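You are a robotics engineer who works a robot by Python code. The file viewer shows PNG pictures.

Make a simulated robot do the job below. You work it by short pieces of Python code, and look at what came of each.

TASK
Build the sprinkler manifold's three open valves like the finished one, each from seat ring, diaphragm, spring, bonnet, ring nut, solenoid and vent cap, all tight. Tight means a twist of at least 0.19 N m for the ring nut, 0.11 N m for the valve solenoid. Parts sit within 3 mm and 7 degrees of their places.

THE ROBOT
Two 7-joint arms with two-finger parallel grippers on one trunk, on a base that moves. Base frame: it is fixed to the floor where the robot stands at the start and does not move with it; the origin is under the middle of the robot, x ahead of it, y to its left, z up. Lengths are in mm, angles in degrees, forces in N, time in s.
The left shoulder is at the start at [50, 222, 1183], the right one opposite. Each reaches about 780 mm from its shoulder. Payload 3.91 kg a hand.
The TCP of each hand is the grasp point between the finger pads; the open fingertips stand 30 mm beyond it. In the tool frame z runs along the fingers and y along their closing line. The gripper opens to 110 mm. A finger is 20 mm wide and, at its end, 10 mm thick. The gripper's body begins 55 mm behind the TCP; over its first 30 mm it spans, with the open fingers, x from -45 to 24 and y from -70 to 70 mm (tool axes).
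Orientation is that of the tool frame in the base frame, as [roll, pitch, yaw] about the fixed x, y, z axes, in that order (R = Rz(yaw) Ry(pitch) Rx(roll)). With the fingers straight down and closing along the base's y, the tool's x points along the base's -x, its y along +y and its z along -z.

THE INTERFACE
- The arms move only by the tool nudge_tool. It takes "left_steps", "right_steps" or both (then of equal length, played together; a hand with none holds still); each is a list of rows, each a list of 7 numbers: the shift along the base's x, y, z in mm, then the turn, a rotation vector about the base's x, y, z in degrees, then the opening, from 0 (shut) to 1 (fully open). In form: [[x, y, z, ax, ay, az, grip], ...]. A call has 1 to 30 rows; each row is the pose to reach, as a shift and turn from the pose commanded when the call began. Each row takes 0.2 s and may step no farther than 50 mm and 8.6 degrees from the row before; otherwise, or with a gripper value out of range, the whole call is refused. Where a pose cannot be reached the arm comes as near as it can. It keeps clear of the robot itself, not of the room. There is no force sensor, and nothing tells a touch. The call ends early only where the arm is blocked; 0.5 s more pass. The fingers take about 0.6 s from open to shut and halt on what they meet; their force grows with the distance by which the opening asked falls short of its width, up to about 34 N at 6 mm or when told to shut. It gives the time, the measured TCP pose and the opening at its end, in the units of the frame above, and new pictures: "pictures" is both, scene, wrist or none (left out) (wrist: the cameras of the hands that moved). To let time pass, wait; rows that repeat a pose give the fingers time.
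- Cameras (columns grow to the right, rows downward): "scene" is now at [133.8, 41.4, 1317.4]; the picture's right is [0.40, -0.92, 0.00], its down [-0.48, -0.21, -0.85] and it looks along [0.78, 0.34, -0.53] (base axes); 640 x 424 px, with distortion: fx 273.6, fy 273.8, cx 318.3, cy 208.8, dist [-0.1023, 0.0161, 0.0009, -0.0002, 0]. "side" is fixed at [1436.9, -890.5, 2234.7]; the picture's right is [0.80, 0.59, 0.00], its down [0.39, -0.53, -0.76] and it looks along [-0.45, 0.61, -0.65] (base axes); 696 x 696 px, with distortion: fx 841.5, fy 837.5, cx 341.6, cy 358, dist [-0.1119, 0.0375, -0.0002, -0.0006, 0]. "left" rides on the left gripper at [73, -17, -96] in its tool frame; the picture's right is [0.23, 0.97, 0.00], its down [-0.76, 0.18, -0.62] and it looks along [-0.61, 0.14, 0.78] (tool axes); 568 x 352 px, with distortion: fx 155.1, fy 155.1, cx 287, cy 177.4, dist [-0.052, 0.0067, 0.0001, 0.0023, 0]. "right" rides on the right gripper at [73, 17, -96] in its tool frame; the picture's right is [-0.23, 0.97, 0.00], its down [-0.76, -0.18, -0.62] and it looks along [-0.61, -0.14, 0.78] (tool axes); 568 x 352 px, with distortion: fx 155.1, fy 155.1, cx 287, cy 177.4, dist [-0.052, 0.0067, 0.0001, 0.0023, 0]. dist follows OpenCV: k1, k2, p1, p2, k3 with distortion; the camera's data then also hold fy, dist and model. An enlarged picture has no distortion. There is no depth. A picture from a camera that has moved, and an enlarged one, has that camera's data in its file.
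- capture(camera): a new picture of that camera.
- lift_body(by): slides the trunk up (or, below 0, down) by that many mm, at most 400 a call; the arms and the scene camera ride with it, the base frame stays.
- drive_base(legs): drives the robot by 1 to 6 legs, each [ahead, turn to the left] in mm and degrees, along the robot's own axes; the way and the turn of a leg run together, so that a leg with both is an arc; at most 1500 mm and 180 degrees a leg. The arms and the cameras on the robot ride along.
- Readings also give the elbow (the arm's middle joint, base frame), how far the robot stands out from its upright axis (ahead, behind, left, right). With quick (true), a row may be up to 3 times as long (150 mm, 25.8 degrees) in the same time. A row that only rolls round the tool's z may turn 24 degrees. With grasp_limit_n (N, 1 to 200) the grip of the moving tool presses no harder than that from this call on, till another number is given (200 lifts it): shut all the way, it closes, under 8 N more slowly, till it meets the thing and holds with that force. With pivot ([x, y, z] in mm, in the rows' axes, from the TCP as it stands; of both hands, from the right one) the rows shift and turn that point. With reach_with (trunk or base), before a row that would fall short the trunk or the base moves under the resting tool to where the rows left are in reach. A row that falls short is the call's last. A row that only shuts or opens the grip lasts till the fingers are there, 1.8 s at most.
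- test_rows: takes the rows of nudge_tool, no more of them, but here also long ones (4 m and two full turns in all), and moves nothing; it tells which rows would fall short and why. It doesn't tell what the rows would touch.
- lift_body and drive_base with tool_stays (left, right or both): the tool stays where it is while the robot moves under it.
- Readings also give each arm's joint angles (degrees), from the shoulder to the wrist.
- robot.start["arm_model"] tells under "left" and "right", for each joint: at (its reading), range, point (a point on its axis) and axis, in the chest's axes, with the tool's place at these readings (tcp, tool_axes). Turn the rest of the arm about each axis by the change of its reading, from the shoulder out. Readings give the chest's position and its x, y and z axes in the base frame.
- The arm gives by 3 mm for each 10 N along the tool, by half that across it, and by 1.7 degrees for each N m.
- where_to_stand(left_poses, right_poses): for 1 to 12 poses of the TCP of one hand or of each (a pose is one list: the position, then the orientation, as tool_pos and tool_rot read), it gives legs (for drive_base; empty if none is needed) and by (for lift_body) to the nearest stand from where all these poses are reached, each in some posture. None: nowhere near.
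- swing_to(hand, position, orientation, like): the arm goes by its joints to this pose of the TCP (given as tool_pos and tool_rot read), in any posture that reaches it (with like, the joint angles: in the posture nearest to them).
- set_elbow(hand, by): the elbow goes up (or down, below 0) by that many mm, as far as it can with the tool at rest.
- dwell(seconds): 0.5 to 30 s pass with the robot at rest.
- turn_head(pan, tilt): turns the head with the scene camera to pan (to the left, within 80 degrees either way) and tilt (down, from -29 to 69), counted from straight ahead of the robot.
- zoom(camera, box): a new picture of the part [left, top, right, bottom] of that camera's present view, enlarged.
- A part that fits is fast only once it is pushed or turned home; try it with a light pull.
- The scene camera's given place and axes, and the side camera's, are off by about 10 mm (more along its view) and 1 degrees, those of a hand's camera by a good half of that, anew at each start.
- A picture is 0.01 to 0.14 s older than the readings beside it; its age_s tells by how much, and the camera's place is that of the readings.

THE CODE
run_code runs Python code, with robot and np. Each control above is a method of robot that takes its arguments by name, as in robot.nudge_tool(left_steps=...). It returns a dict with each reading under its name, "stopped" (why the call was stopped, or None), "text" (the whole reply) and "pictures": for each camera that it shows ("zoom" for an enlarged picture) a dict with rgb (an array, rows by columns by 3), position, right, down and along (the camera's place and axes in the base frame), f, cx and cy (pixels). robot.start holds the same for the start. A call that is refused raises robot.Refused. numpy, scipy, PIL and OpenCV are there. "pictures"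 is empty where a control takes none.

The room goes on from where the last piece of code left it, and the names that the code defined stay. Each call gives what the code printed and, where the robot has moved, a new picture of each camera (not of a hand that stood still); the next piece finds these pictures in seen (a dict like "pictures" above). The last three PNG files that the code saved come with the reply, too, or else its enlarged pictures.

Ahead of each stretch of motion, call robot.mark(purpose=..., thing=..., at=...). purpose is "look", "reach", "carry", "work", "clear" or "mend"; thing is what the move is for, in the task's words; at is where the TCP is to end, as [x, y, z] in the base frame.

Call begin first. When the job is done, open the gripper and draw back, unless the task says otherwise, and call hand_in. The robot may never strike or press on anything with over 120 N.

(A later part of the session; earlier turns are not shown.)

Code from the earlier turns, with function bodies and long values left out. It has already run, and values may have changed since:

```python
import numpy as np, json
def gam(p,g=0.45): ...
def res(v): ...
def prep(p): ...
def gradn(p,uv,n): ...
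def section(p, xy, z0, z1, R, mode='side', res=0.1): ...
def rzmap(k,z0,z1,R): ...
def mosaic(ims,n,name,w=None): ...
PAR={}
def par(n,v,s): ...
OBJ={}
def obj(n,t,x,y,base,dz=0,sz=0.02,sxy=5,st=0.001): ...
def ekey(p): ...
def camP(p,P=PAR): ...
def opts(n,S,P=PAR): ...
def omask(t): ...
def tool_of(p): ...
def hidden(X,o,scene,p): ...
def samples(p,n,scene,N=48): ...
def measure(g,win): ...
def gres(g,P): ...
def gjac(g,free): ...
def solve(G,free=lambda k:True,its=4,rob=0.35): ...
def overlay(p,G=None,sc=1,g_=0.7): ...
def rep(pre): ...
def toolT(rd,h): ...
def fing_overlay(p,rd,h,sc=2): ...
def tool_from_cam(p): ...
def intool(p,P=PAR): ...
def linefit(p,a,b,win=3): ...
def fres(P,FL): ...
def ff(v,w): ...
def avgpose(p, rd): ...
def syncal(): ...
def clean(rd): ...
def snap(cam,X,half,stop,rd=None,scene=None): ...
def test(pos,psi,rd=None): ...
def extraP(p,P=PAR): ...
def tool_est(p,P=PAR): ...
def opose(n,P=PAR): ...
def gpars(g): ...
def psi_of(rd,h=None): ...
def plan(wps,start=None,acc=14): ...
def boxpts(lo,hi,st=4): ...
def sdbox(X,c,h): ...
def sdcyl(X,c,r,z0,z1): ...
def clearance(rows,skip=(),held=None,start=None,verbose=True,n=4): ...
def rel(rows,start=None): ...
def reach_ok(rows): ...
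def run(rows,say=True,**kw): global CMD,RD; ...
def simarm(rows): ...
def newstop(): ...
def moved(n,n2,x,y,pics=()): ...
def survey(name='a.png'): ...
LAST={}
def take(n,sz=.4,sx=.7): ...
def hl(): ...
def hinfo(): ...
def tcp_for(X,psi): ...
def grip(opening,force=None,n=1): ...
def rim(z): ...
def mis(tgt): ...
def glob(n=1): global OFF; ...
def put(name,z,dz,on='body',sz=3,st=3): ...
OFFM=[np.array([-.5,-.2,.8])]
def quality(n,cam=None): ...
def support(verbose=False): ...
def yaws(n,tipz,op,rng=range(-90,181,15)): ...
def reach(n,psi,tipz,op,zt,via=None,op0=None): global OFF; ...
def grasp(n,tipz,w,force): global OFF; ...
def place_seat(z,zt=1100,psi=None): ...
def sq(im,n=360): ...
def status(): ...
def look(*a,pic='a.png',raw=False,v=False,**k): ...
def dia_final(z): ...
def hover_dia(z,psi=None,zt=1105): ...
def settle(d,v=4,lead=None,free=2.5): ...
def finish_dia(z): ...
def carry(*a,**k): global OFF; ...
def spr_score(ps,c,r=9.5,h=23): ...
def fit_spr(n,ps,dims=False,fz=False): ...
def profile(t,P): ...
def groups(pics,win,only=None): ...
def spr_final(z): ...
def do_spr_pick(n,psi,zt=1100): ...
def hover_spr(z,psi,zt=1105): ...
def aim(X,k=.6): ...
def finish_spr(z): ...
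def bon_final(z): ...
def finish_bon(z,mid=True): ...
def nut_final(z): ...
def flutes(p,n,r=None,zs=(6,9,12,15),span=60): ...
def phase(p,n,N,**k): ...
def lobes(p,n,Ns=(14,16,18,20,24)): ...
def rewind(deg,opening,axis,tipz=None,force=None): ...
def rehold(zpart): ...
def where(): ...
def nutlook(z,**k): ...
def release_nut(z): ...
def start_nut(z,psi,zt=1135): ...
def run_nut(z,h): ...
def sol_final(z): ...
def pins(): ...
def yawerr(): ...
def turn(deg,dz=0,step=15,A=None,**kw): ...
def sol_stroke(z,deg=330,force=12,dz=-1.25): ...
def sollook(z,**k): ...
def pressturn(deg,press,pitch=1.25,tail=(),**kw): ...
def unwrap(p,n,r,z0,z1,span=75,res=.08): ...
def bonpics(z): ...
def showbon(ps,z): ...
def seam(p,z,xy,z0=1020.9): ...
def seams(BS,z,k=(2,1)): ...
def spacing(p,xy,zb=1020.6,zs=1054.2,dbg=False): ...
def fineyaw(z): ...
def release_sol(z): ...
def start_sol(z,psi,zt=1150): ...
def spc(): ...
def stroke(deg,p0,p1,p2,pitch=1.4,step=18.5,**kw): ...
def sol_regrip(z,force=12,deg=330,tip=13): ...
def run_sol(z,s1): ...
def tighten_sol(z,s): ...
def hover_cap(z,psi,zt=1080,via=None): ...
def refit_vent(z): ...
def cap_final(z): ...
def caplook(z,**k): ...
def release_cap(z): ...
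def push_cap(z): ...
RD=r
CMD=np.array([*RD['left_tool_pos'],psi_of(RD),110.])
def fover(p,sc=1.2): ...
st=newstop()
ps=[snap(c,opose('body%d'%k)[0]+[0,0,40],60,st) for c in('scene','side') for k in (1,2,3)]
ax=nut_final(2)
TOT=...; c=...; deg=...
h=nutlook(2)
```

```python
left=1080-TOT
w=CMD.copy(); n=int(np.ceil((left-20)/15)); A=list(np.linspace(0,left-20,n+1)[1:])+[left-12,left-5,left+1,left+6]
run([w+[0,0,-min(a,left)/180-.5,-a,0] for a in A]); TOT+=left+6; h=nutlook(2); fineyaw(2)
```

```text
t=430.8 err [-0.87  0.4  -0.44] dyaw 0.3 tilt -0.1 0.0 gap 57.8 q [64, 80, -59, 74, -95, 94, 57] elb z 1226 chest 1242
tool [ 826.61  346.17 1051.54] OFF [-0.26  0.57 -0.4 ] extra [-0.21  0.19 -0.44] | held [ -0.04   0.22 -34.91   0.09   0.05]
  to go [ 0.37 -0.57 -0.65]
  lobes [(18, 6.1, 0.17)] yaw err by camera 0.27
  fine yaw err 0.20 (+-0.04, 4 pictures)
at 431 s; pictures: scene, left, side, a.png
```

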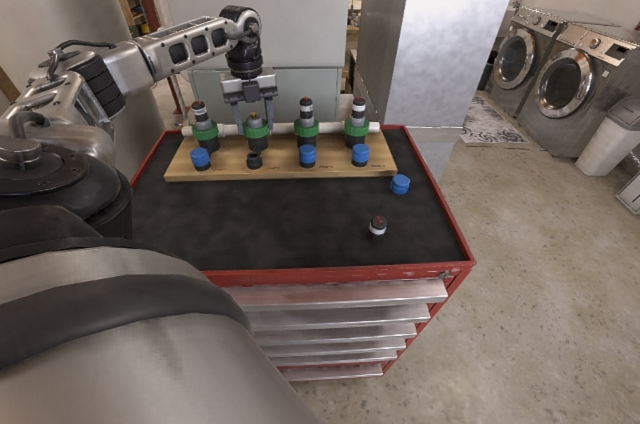

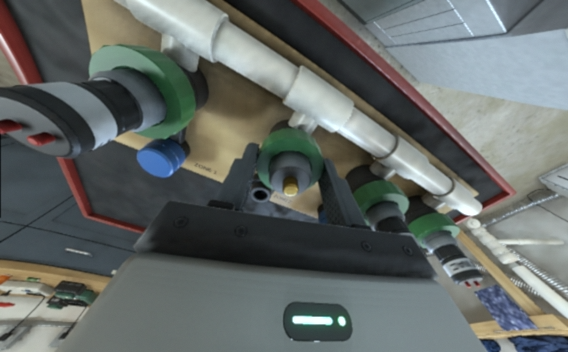

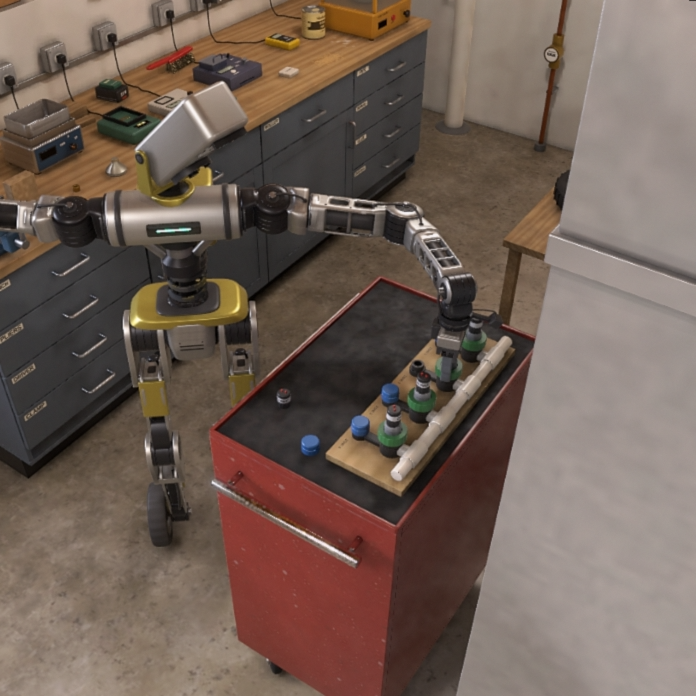

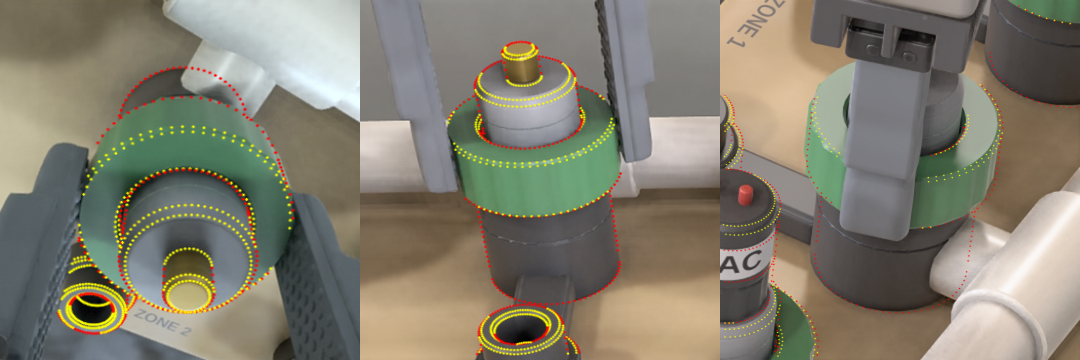

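```python
w=CMD.copy(); run([w+[0,0,0,-a,0] for a in (4,8)]); TOT+=8; h=nutlook(2); fineyaw(2)
```

```text
t=431.6 err [-1.07  0.5  -0.44] dyaw 1.1 tilt 0.0 0.2 gap 58.0 q [64, 80, -59, 74, -95, 94, 50] elb z 1226 chest 1242
tool [ 826.11  346.14 1051.07] OFF [-0.77  0.54 -0.87] extra [ 0.37 -0.29 -0.53] | held [ -0.37   0.43 -34.45   0.13  -0.04]
  to go [ 0.67 -0.41 -0.64]
  lobes [(18, -7.2, 0.18)] yaw err by camera 1.03
  fine yaw err 1.00 (+-0.02, 5 pictures)
at 432 s; pictures: scene, left, side, a.png
```

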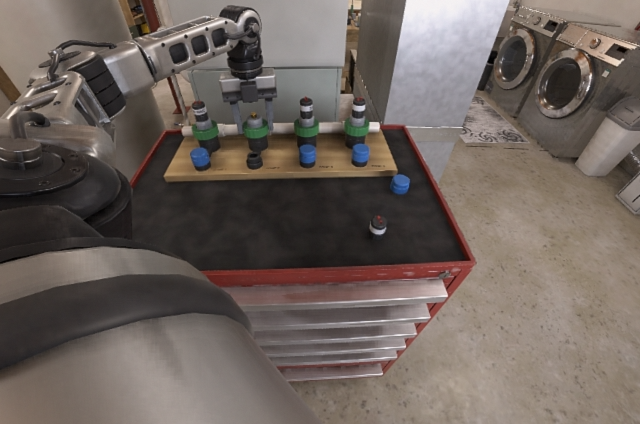

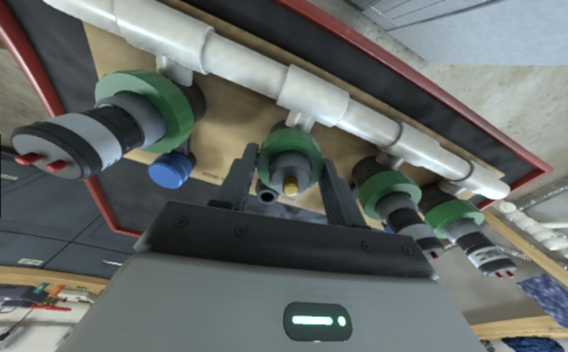

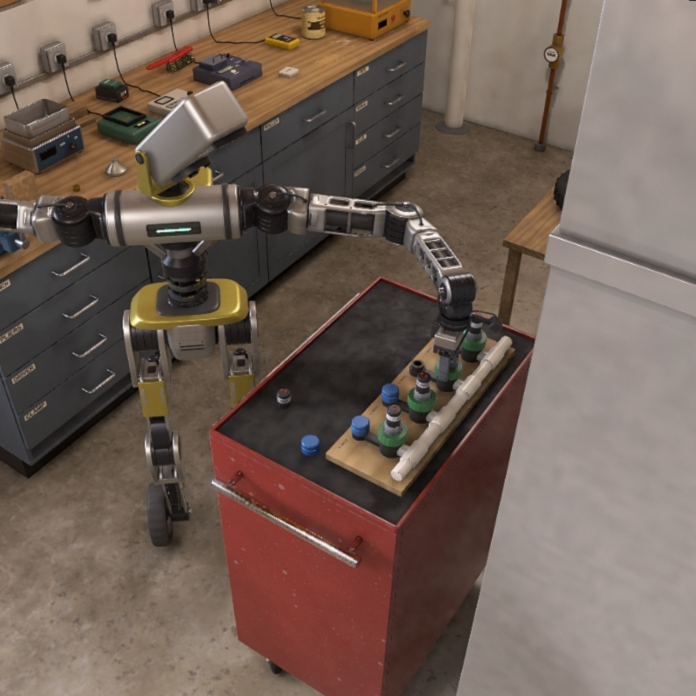

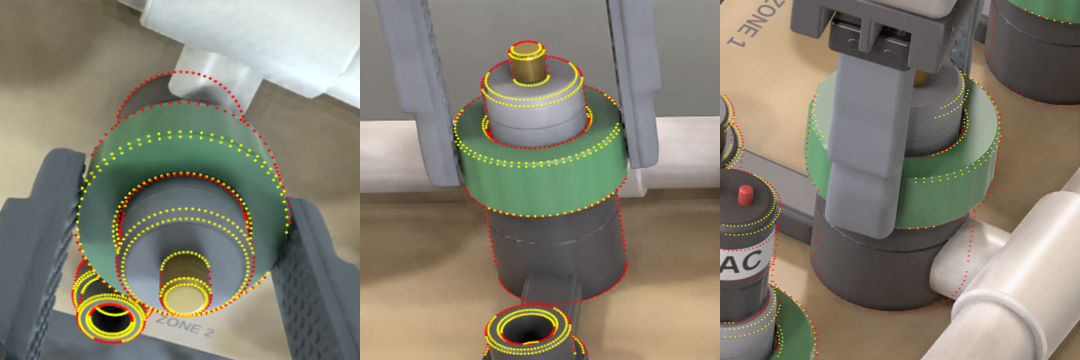

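```python
release_nut(2)
yaws('solC',12,42,range(120,271,30)); print(CMD)
reach('solC',200,12,42,1135,via=(690,250))
```

```text
t=432.1 err [-1.67 -1.9  -0.74] dyaw -0.0 tilt -0.1 0.2 gap 69.7 q [64, 80, -59, 74, -95, 94, 49] elb z 1222 chest 1242
tool [ 825.98  344.88 1051.08] OFF [-0.9  -0.72 -0.86] extra [ 0.25  0.49 -0.42] | Vnut2 [ 826.72  345.83 1016.5 ] tilt -0.5 -0.0 | Vbon2 [ 827.04  345.99 1020.1 ] tilt 0.0 0.1
finished one 1015.9727398915511 1020.9474598442248
solC {120: 30, 150: 37, 180: 51, 210: 39, 240: 31, 270: 31}
[ 826.87  345.6  1051.94  190.4    70.  ]
rows 14 clear: [('Vnut2', 4.9), ('Vbon2', 13.3), ('solC', 16.6), ('body2', 16.8)]
t=435.7 err [-2.16 -1.71 -1.15] dyaw 0.0 tilt 0.1 -0.1 gap 41.9 q [77, 53, -76, 115, -96, 96, 127] elb z 1202 chest 1242
tool [ 566.4    93.81 1042.14] OFF [-2.16 -0.9  -0.61] extra [-0.52  0.35  0.01] | solC [568.74  94.65 959.31] tilt 0.0 0.0
at 436 s; pictures: scene, left, side, b.png, a.png
```

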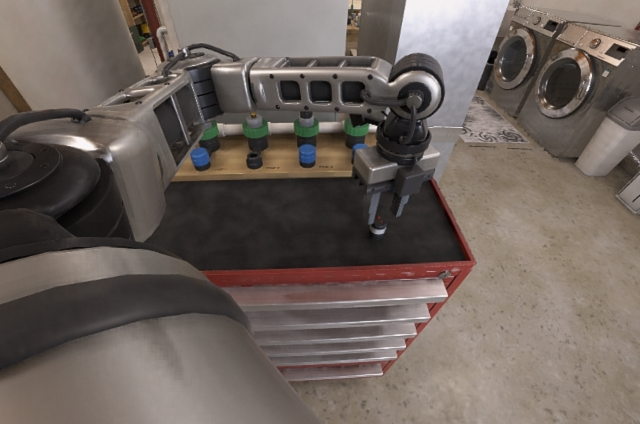

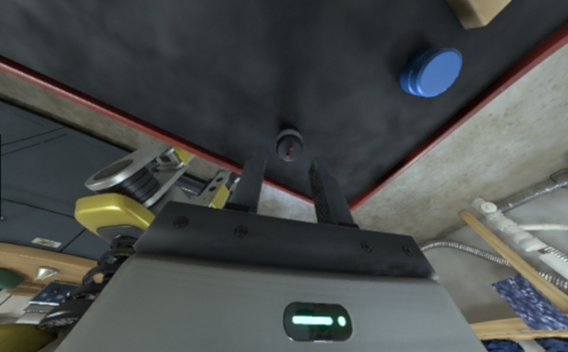

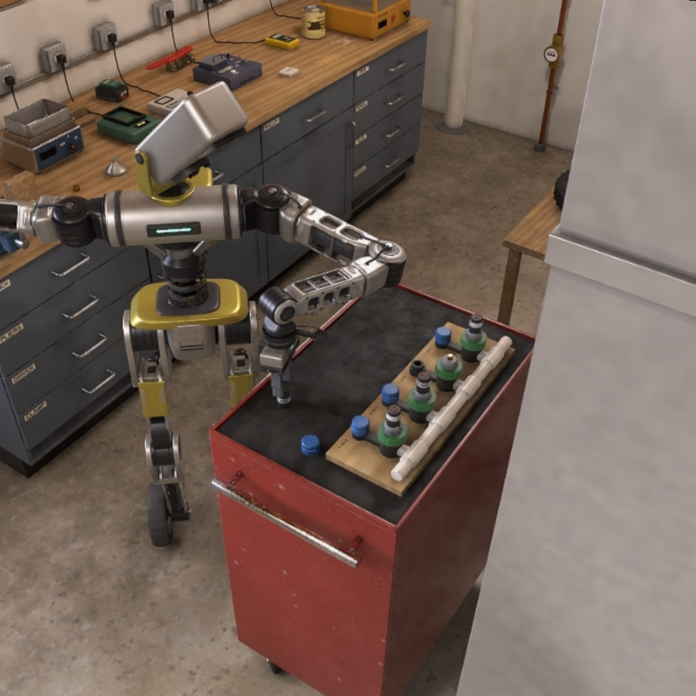

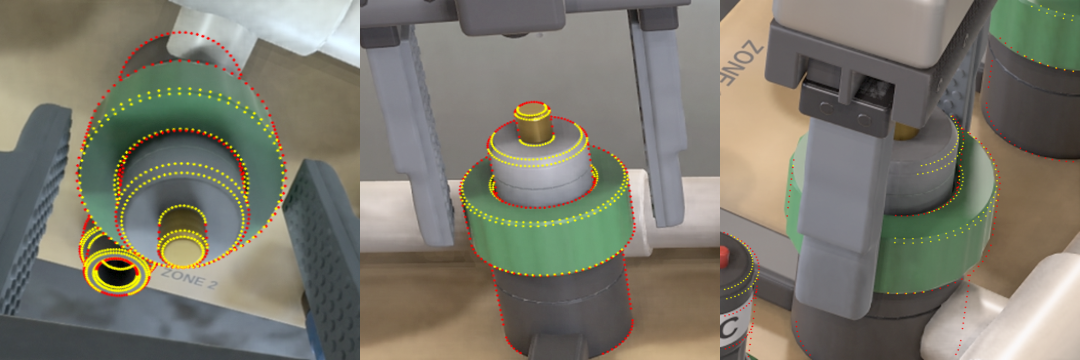

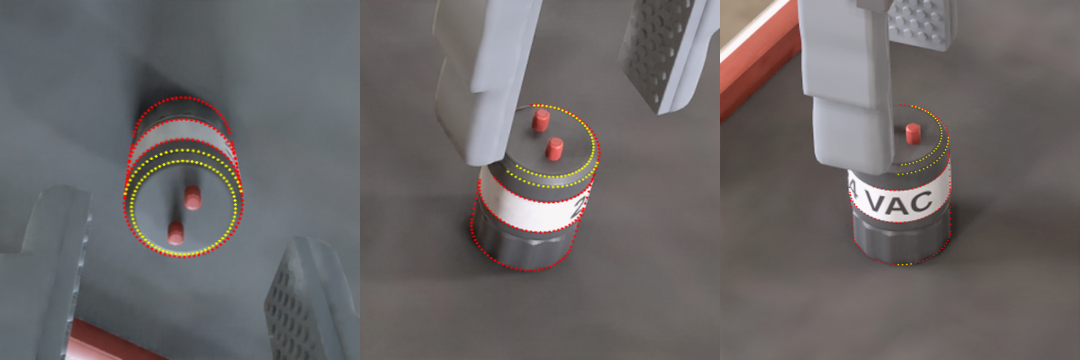

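```python
grasp('solC',12,27.3,24)
z=2
OFFM[0][:2]=[-.6,-.2]
for zt,via in ((1150,(730,290)),(1155,(720,320)),(1160,None)):
    try:
        carry(sol_final(z)+[0,0,13],302,zt,'solenoid',end=sol_final(z),skip=['Vbon2'],via=via); print('went',zt,via); break
    except AssertionError as e: print('no',zt,via)
b='Vbon2'
for k in'xy': par(b+'.'+k,PAR[b+'.'+k],.7)
look(half=45,free=[b,'Vnut2'],keepdb=False,pic='b.png'); print(quality(LAST['inst'])); mis(sol_final(2))
```

```text
rows 5 clear: [('rimF', 44.9), ('capC', 92.3), ('rimR', 109.0), ('board', 122.0)]
t=438.0 err [ 0.1   0.53 -0.46] dyaw 0.0 tilt 0.1 -0.1 gap 27.4 q [72, 53, -78, 114, -101, 92, 125] elb z 1184 chest 1242
held at [  0.  -0. -42.] gap 27.4
rows 18 clear: [('Vnut2', 30.0), ('body2', 42.7), ('pipe', 52.1), ('rimF', 57.8)]
t=442.4 err [ 0.16 -2.18 -1.04] dyaw 0.1 tilt 0.1 0.1 gap 27.4 q [87, 80, -76, 72, -94, 101, 160] elb z 1248 chest 1242
went 1150 (730, 290)
tool [ 826.95  344.67 1108.31] OFF [-0.79 -1.52 -1.23] extra [-0.79 -0.11 -0.55] | held [  0.43   0.03 -40.89  -0.34  -0.13] | Vbon2 [ 826.33  345.71 1021.19] tilt 0.5 -0.3 | Vnut2 [ 826.19  345.51 1016.78] tilt -0.4 0.1
(np.float64(0.2451862901025375), np.float64(93.44690386301554), np.float64(97.95000000000002))
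  to go [ -1.09   1.17 -13.38]
at 442 s; pictures: scene, left, side, b.png
```

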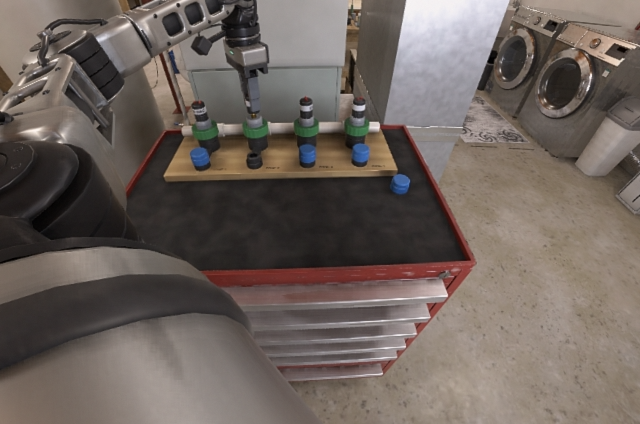

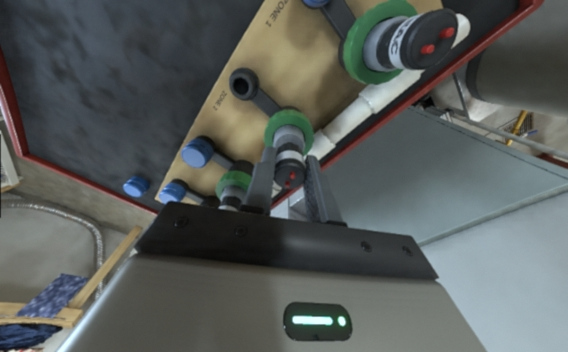

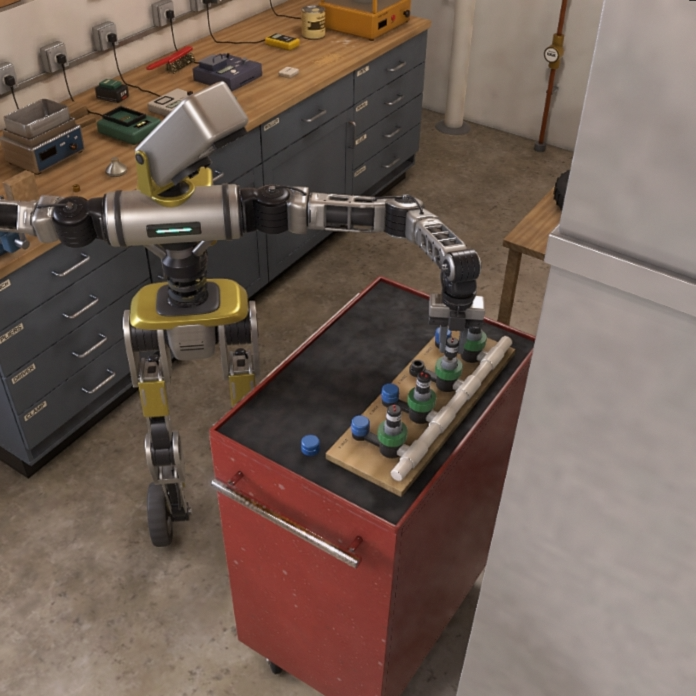

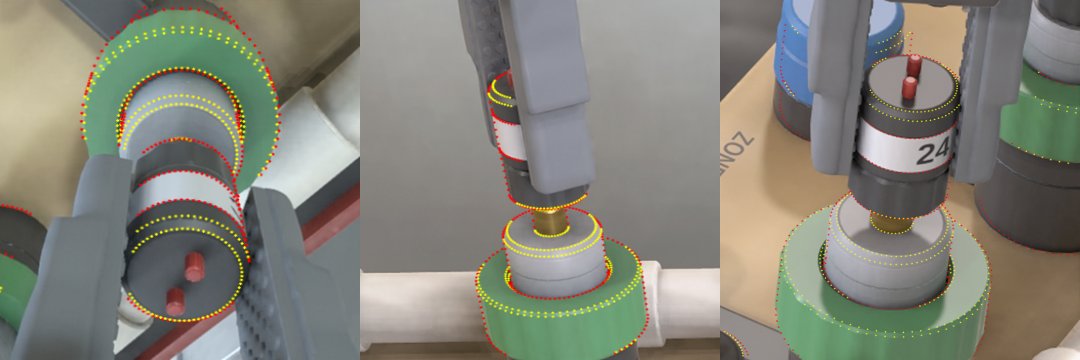

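```python
d=aim(sol_final(z)+[0.25,0,4.7-2.7],.7); print(d); assert np.hypot(*d[:2])<3; settle(d,v=4,free=2.5); g=sollook(z); print(where()[2]-sol_final(z)[2]); s0=spc(); print(s0)
```

```text
to go [ -0.84   1.17 -11.38]
[ -0.89   0.78 -11.6 ]
t=443.5 err [-0.95 -0.26  2.96] dyaw 0.0 tilt 0.0 0.1 gap 27.4 q [86, 81, -76, 73, -94, 100, 160] elb z 1243 chest 1242
tool [ 825.9   345.76 1100.77] OFF [-0.95 -1.2   2.83] extra [-0.59 -0.86 -0.37] | held [  0.91   0.15 -41.54  -0.43  -0.18] | Vbon2 [ 826.8   345.22 1021.31] tilt 0.2 -0.0 | Vnut2 [ 826.1   345.6  1016.63] tilt 0.1 -0.1
  sol [ 826.55  344.98 1059.23] gap 4.83 pins [25.4, 147.4, 15.6] yaw err -0.02
5.187148330743867
  label over seam [(33.11, 13), (33.23, 51)]
33.205625
at 444 s; pictures: scene, left, side, a.png
```

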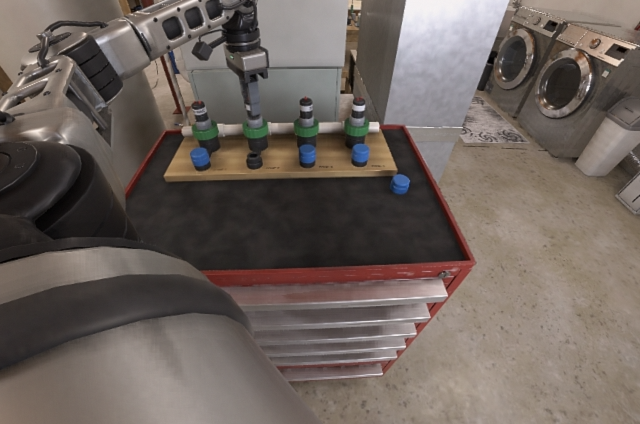

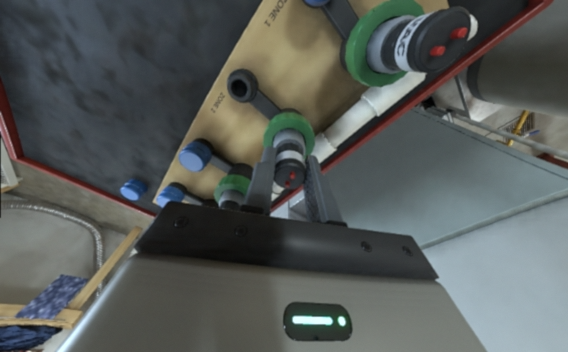

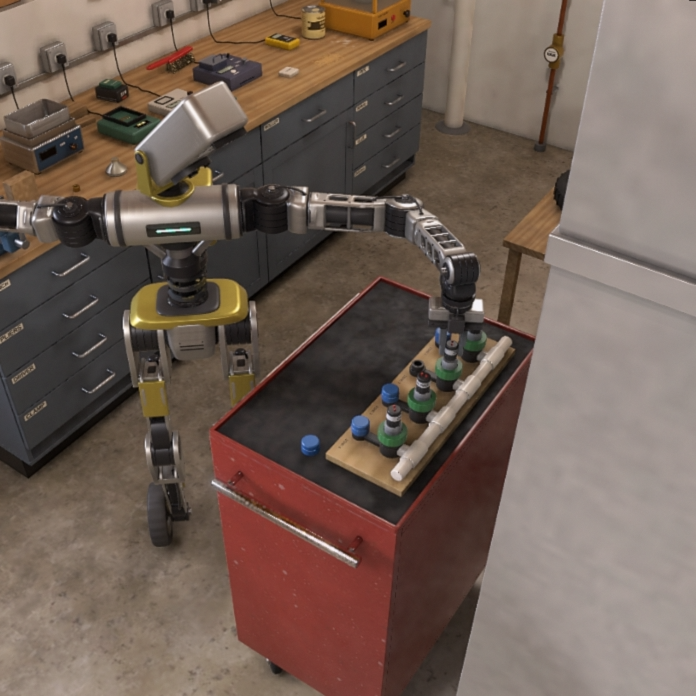

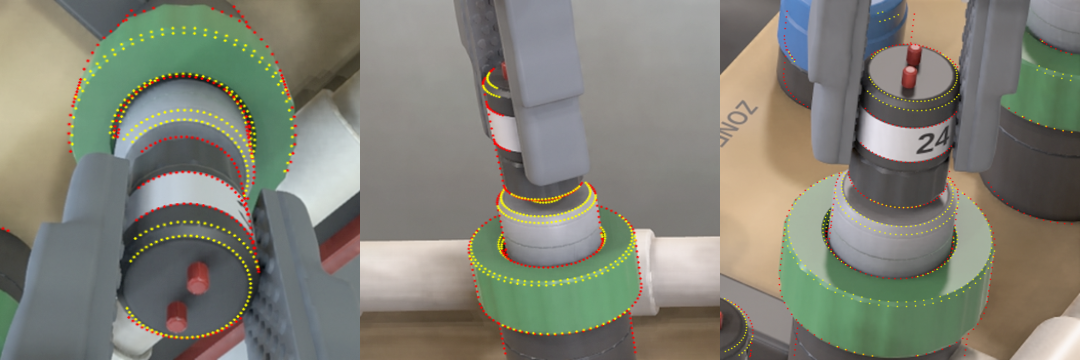

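```python
robot.mark(purpose='work',thing='solenoid',at=[float(v) for v in sol_final(2)+[0,0,42]])
stroke(327,3.2,5.3,2); sollook(2); s1=spc(); print(s0-s1)
```

```text
t=447.6 err [ 0.03 -0.11  1.43] dyaw -0.1 tilt 0.2 -0.2 gap 27.4 q [86, 81, -76, 73, -93, 100, -167] elb z 1244 chest 1243
tool [ 825.77  346.23 1099.23] OFF [-0.8  -0.28  1.36] extra [-0.88 -0.22  0.  ] | held [  0.37   0.07 -41.2   -0.65   0.1 ] | Vbon2 [ 825.99  346.18 1021.46] tilt -0.1 -0.1 | Vnut2 [ 826.14  345.49 1016.61] tilt 0.1 -0.2
  sol [ 825.96  346.03 1058.03] gap 3.47 pins [171.8, 146.8, 10.0] yaw err -0.08
  label over seam [(31.94, 34), (31.87, 36)]
1.3016250000000014
at 448 s; pictures: scene, left, side, a.png
```

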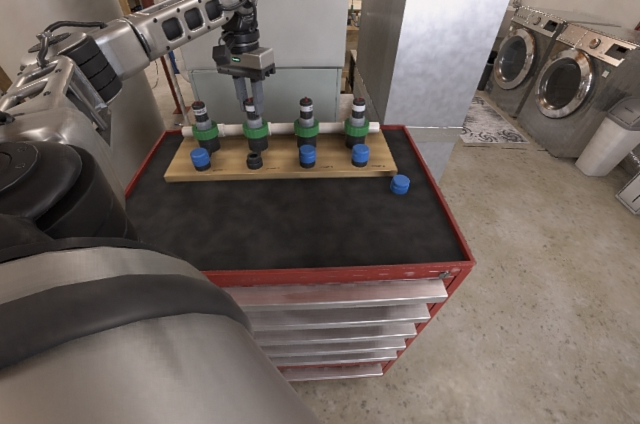

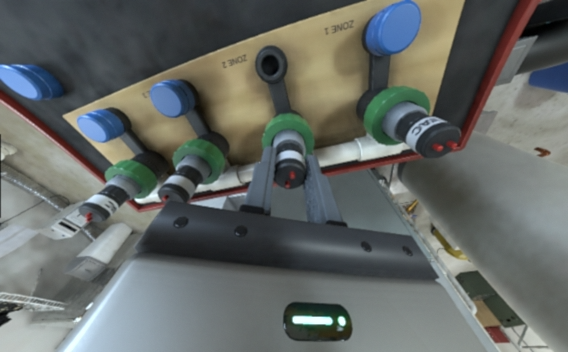

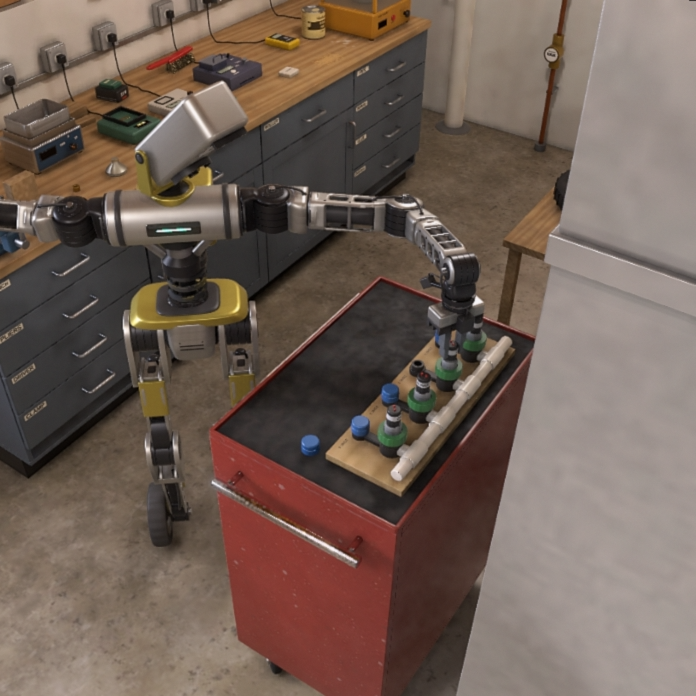

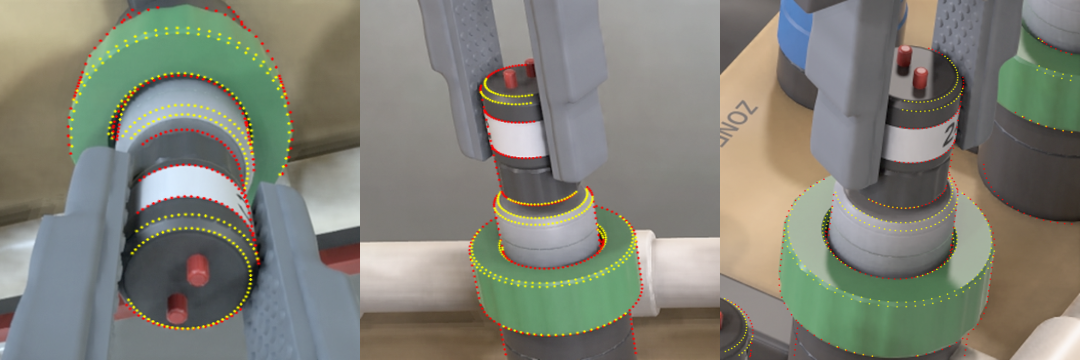

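```python
s3=run_sol(2,s1); print(s3)
```

```text
t=448.2 err [-0.67 -0.21  1.13] dyaw -0.1 tilt 0.2 -0.2 gap 38.4 q [86, 81, -76, 73, -93, 99, -167] elb z 1243 chest 1243
t=452.4 err [-0.38 -1.06 -0.32] dyaw 0.1 tilt -0.1 -0.1 gap 26.7 q [84, 80, -73, 73, -94, 100, 161] elb z 1241 chest 1243
t=456.5 err [-1.48  0.34  1.44] dyaw -0.3 tilt 0.0 0.2 gap 26.7 q [84, 81, -74, 74, -94, 100, -167] elb z 1243 chest 1243
tool [ 825.55  345.23 1099.74] OFF [-1.53 -0.83  1.08] extra [-0.22 -0.38  0.21] | held [ -0.81   0.15 -43.11  -0.24   0.02] | Vbon2 [ 827.12  346.17 1020.25] tilt -0.0 -0.1 | Vnut2 [ 826.13  345.58 1016.5 ] tilt -0.0 -0.2
  sol [ 825.04  345.6  1056.63] gap 3.28 pins [23.0, 177.6, 10.0] yaw err -0.40
  label over seam [(30.56, 36), (30.63, 35)]
advance 1.3094929577464747
t=457.1 err [-1.18 -1.06 -0.86] dyaw 0.0 tilt 0.2 -0.2 gap 37.6 q [84, 81, -74, 73, -94, 100, -167] elb z 1240 chest 1243
t=461.3 err [-0.07 -0.55 -0.32] dyaw 0.1 tilt 0.2 0.0 gap 26.8 q [83, 80, -72, 73, -94, 100, 161] elb z 1240 chest 1243
t=465.3 err [-0.67 -1.95 -0.35] dyaw 0.1 tilt 0.1 0.2 gap 26.8 q [84, 81, -74, 74, -94, 99, -166] elb z 1242 chest 1243
tool [ 825.82  344.6  1097.9 ] OFF [-0.95 -1.34  0.65] extra [-0.39 -0.21  0.35] | held [ -1.1    0.06 -42.46  -0.31  -0.02] | Vbon2 [ 827.25  345.58 1020.39] tilt 0.0 -0.1 | Vnut2 [ 826.15  345.56 1016.59] tilt -0.0 -0.2
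  sol [ 824.99  344.96 1055.43] gap 1.95 pins [54.1, 29.1, 10.0] yaw err 0.05
  label over seam [(29.36, 36), (29.41, 34)]
advance 1.2102213279678047
29.384285714285717
at 465 s; pictures: scene, side, a.png
```

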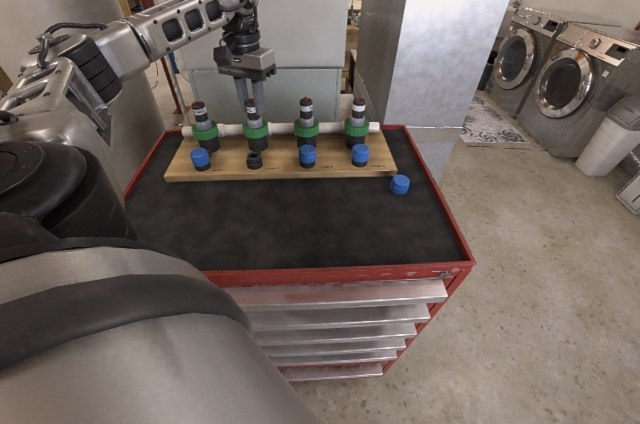

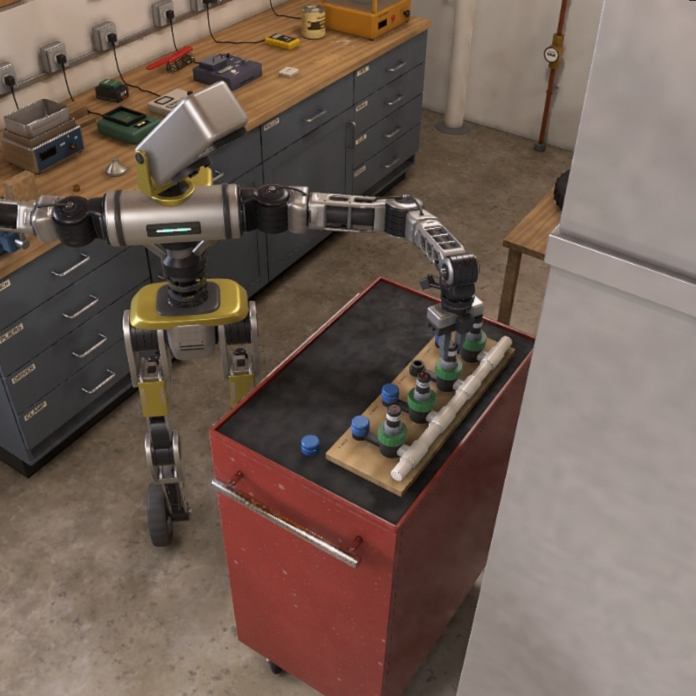

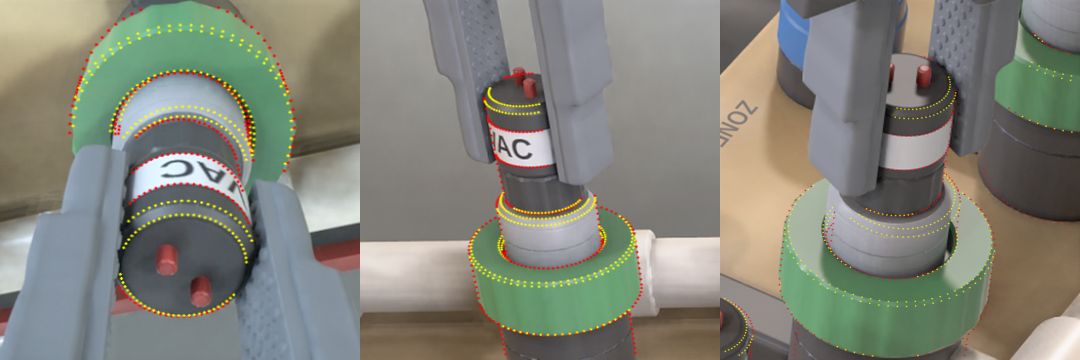

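```python
tighten_sol(2,s3)
```

```text
t=465.9 err [-0.17 -1.55 -0.85] dyaw 0.0 tilt -0.2 0.2 gap 37.8 q [84, 81, -74, 74, -94, 99, -166] elb z 1242 chest 1243
t=469.9 err [-0.66 -0.52  0.47] dyaw 0.1 tilt -0.2 -0.1 gap 27.1 q [81, 80, -71, 73, -95, 100, 162] elb z 1238 chest 1243
t=474.1 err [-0.16  0.48 15.24] dyaw 0.4 tilt 0.5 -0.6 gap 27.1 q [85, 81, -76, 73, -93, 98, -67] elb z 1242 chest 1244
tool [ 827.26  345.75 1096.08] OFF [ 0.5   0.03 14.42] extra [ 0.51 -0.1  -0.95] | held [ -0.59   0.51 -41.6   -0.02  -0.16] | Vbon2 [ 826.95  345.12 1021.04] tilt -0.0 0.1 | Vnut2 [ 826.23  345.52 1016.87] tilt 0.1 0.1
  sol [ 826.91  344.81 1054.49] gap 0.36 pins [86.5, 161.5, 10.0] yaw err 0.44
  label over seam [(28.78, 23), (28.65, 33)]
  fine yaw err 0.42 (+-0.04, 3 pictures)
t=474.4 err [-0.16  0.58 15.24] dyaw -0.4 tilt 0.6 -0.5 gap 27.1 q [85, 81, -76, 73, -93, 98, -66] elb z 1242 chest 1244
  fine yaw err -0.49 (+-0.05, 3 pictures)
t=475.1 err [-0.16  0.48 15.24] dyaw 0.6 tilt 0.6 -0.6 gap 27.1 q [85, 81, -76, 73, -93, 98, -69] elb z 1242 chest 1244
  fine yaw err 0.57 (+-0.04, 3 pictures)
torque at rest about 0.29
at 475 s; pictures: scene, left, side, a.png
```

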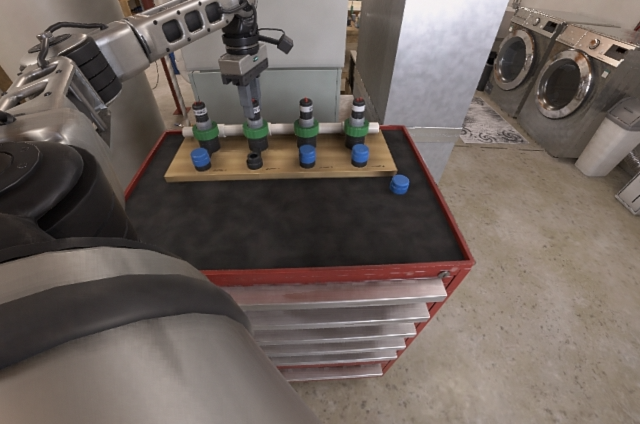

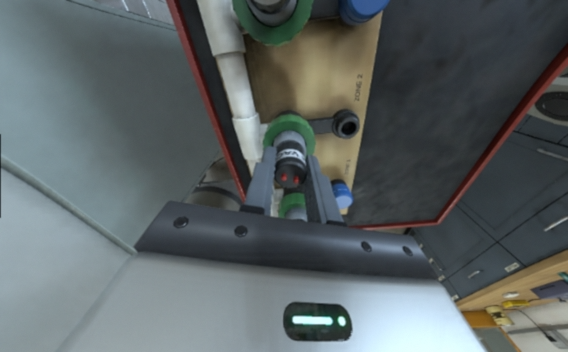

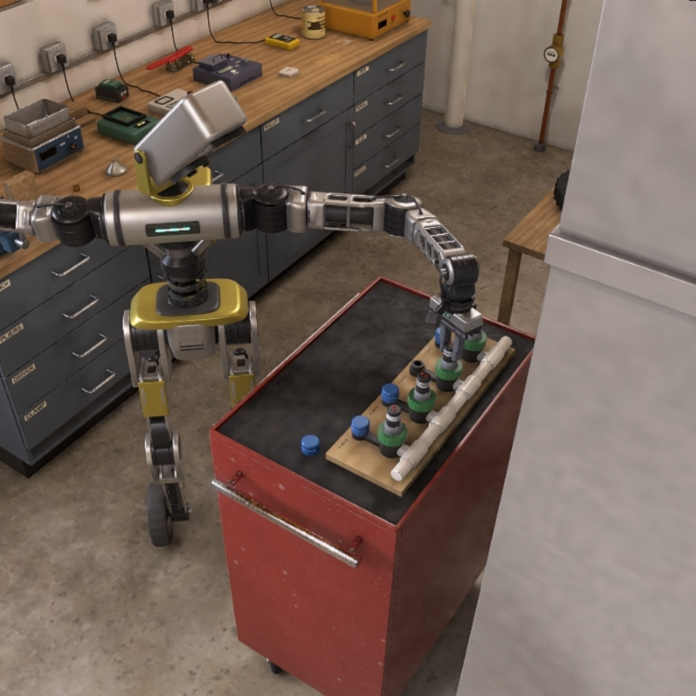

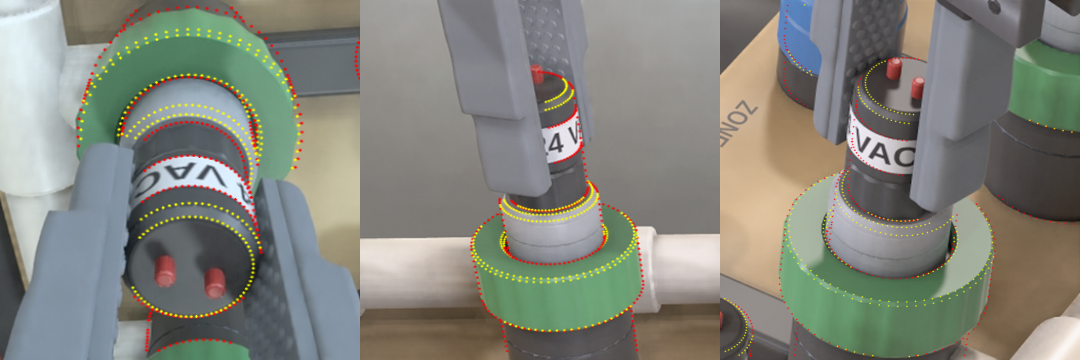

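```python
release_sol(2); print(CMD)
yaws('capC',7,52,range(-30,121,15))
c=cap_final(2)
for ps in range(-30,200,15):
    print(ps,round(float(clearance(np.array([[c[0],c[1],c[2]+37,ps,50]]),skip=['vent2'],start=np.array([c[0],c[1],c[2]+60,ps,50]),verbose=False))),end=' | ')
```

```text
t=476.6 err [-1.2  0.6 -0.1] dyaw 0.1 tilt 0.2 0.2 gap 42.2 q [85, 81, -76, 74, -93, 99, -69] elb z 1245 chest 1243
tool [ 825.31  347.46 1095.69] OFF [-0.89  0.86 -0.01] extra [0.07 0.16 0.18] | Vsol2 [ 827.33  346.24 1054.31] tilt -0.3 -0.2 | Vbon2 [ 827.22  346.08 1020.75] tilt -0.1 -0.0 | Vnut2 [ 826.16  345.62 1016.86] tilt 0.5 0.2
label over seam [(np.float64(28.84), 36), (np.float64(28.69), 38)] yaw err 0.07
[ 826.2   346.6  1095.7    72.07   42.  ]
capC {-30: 16, -15: 24, 0: 32, 15: 34, 30: 27, 45: 20, 60: 11, 75: 7, 90: 8, 105: 7, 120: 7}
-30 4 | -15 12 | 0 16 | 15 14 | 30 7 | 45 -4 | 60 -9 | 75 -9 | 90 -9 | 105 -9 | 120 -3 | 135 12 | 150 11 | 165 11 | 180 11 | 195 11 |
at 477 s; pictures: scene, left, side, b.png
```

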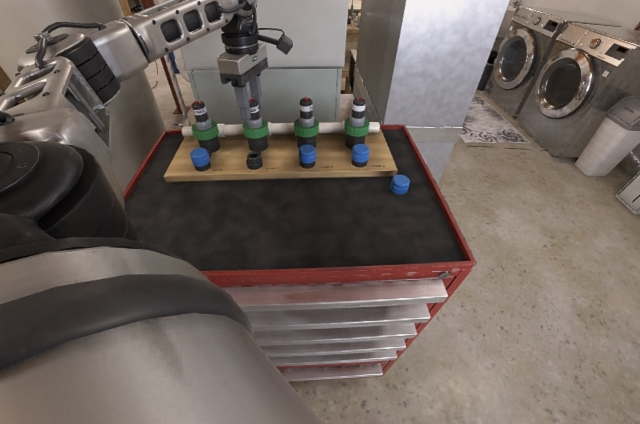

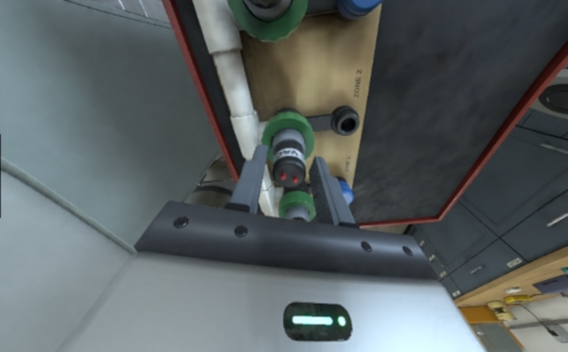

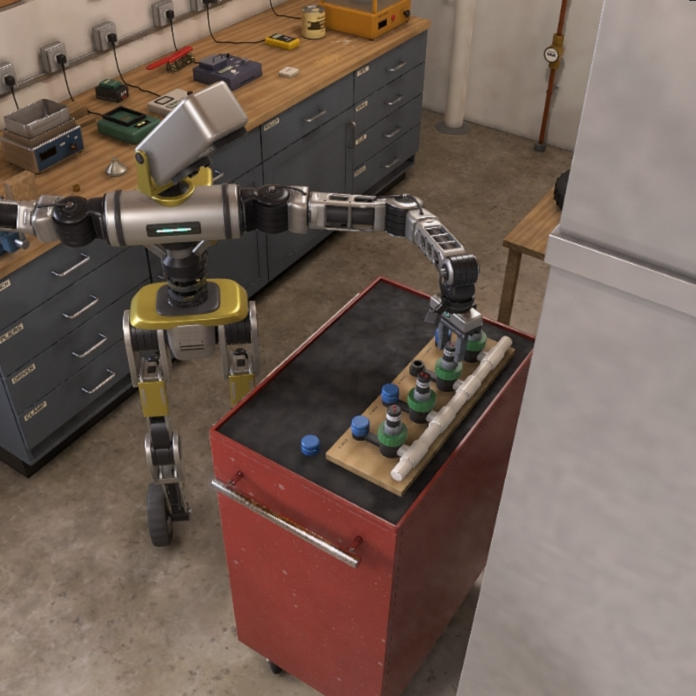

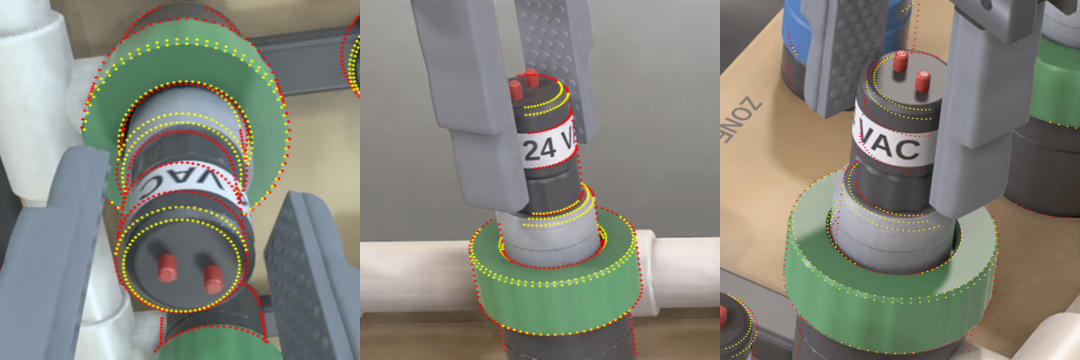

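```python
for n,zz in(('Vsol2',77.3),('Vbon2',43.7)):
    c=opose('Vnut2')[0]
    par(n+'.x',c[0]-.5,2);par(n+'.y',c[1],2);par(n+'.z',zz,1);par(n+'.a',0,3);par(n+'.b',0,3)
ps=look(X=sol_final(2)+[0,0,3],half=50,free=['Vsol2','Vbon2','Vnut2'],keepdb=False,pic=None,wins=((3,1.5),(2,1),(1.2,.5),(.8,.3)),v=True)
mosaic([sq(gam(p,.7)) for p in ps]+[sq(overlay(p)) for p in ps],3,'b.png')
print(opose('sol0')[0]-opose('body1')[0],opose('bon0')[0]-opose('body1')[0],opose('nut0')[0]-opose('body1')[0])
```

```text
tool [ 825.77  348.19 1094.95] OFF [-0.43  1.59 -0.75] extra [ 0.34  0.8  -0.64] | Vsol2 [ 825.6   344.41 1054.68] tilt -2.7 -0.1 | Vbon2 [ 825.65  345.21 1020.91] tilt -1.8 0.4 | Vnut2 [ 826.18  345.57 1016.83] tilt 0.4 -0.0
  fit le/body2:0.31(14) le/vent2:0.27(164) le/body1:0.62(18) le/vent1:0.63(8) le/cap0:0.46(17) le/nut0:0.44(20) le/Vbon2:0.34(40) le/Vnut2:0.48(83) le/Vsol2:0.35(143) sc/body2:0.29(19) sc/body1:0.20(10) sc/nut0:0.31(29) sc/Vnut3:0.46(12) sc/Vbon2:0.30(27) sc/Vnut2:0.26(103) sc/Vsol2:0.31(74) si/Vsol3:0.49(14) si/Vbon2:0.49(17) si/Vnut2:0.26(97) si/Vsol2:0.30(95)
[ 0.14  0.02 76.96] [ 0.08  0.06 43.87] [ 0.08  0.02 38.89]
at 477 s; pictures: b.png
```

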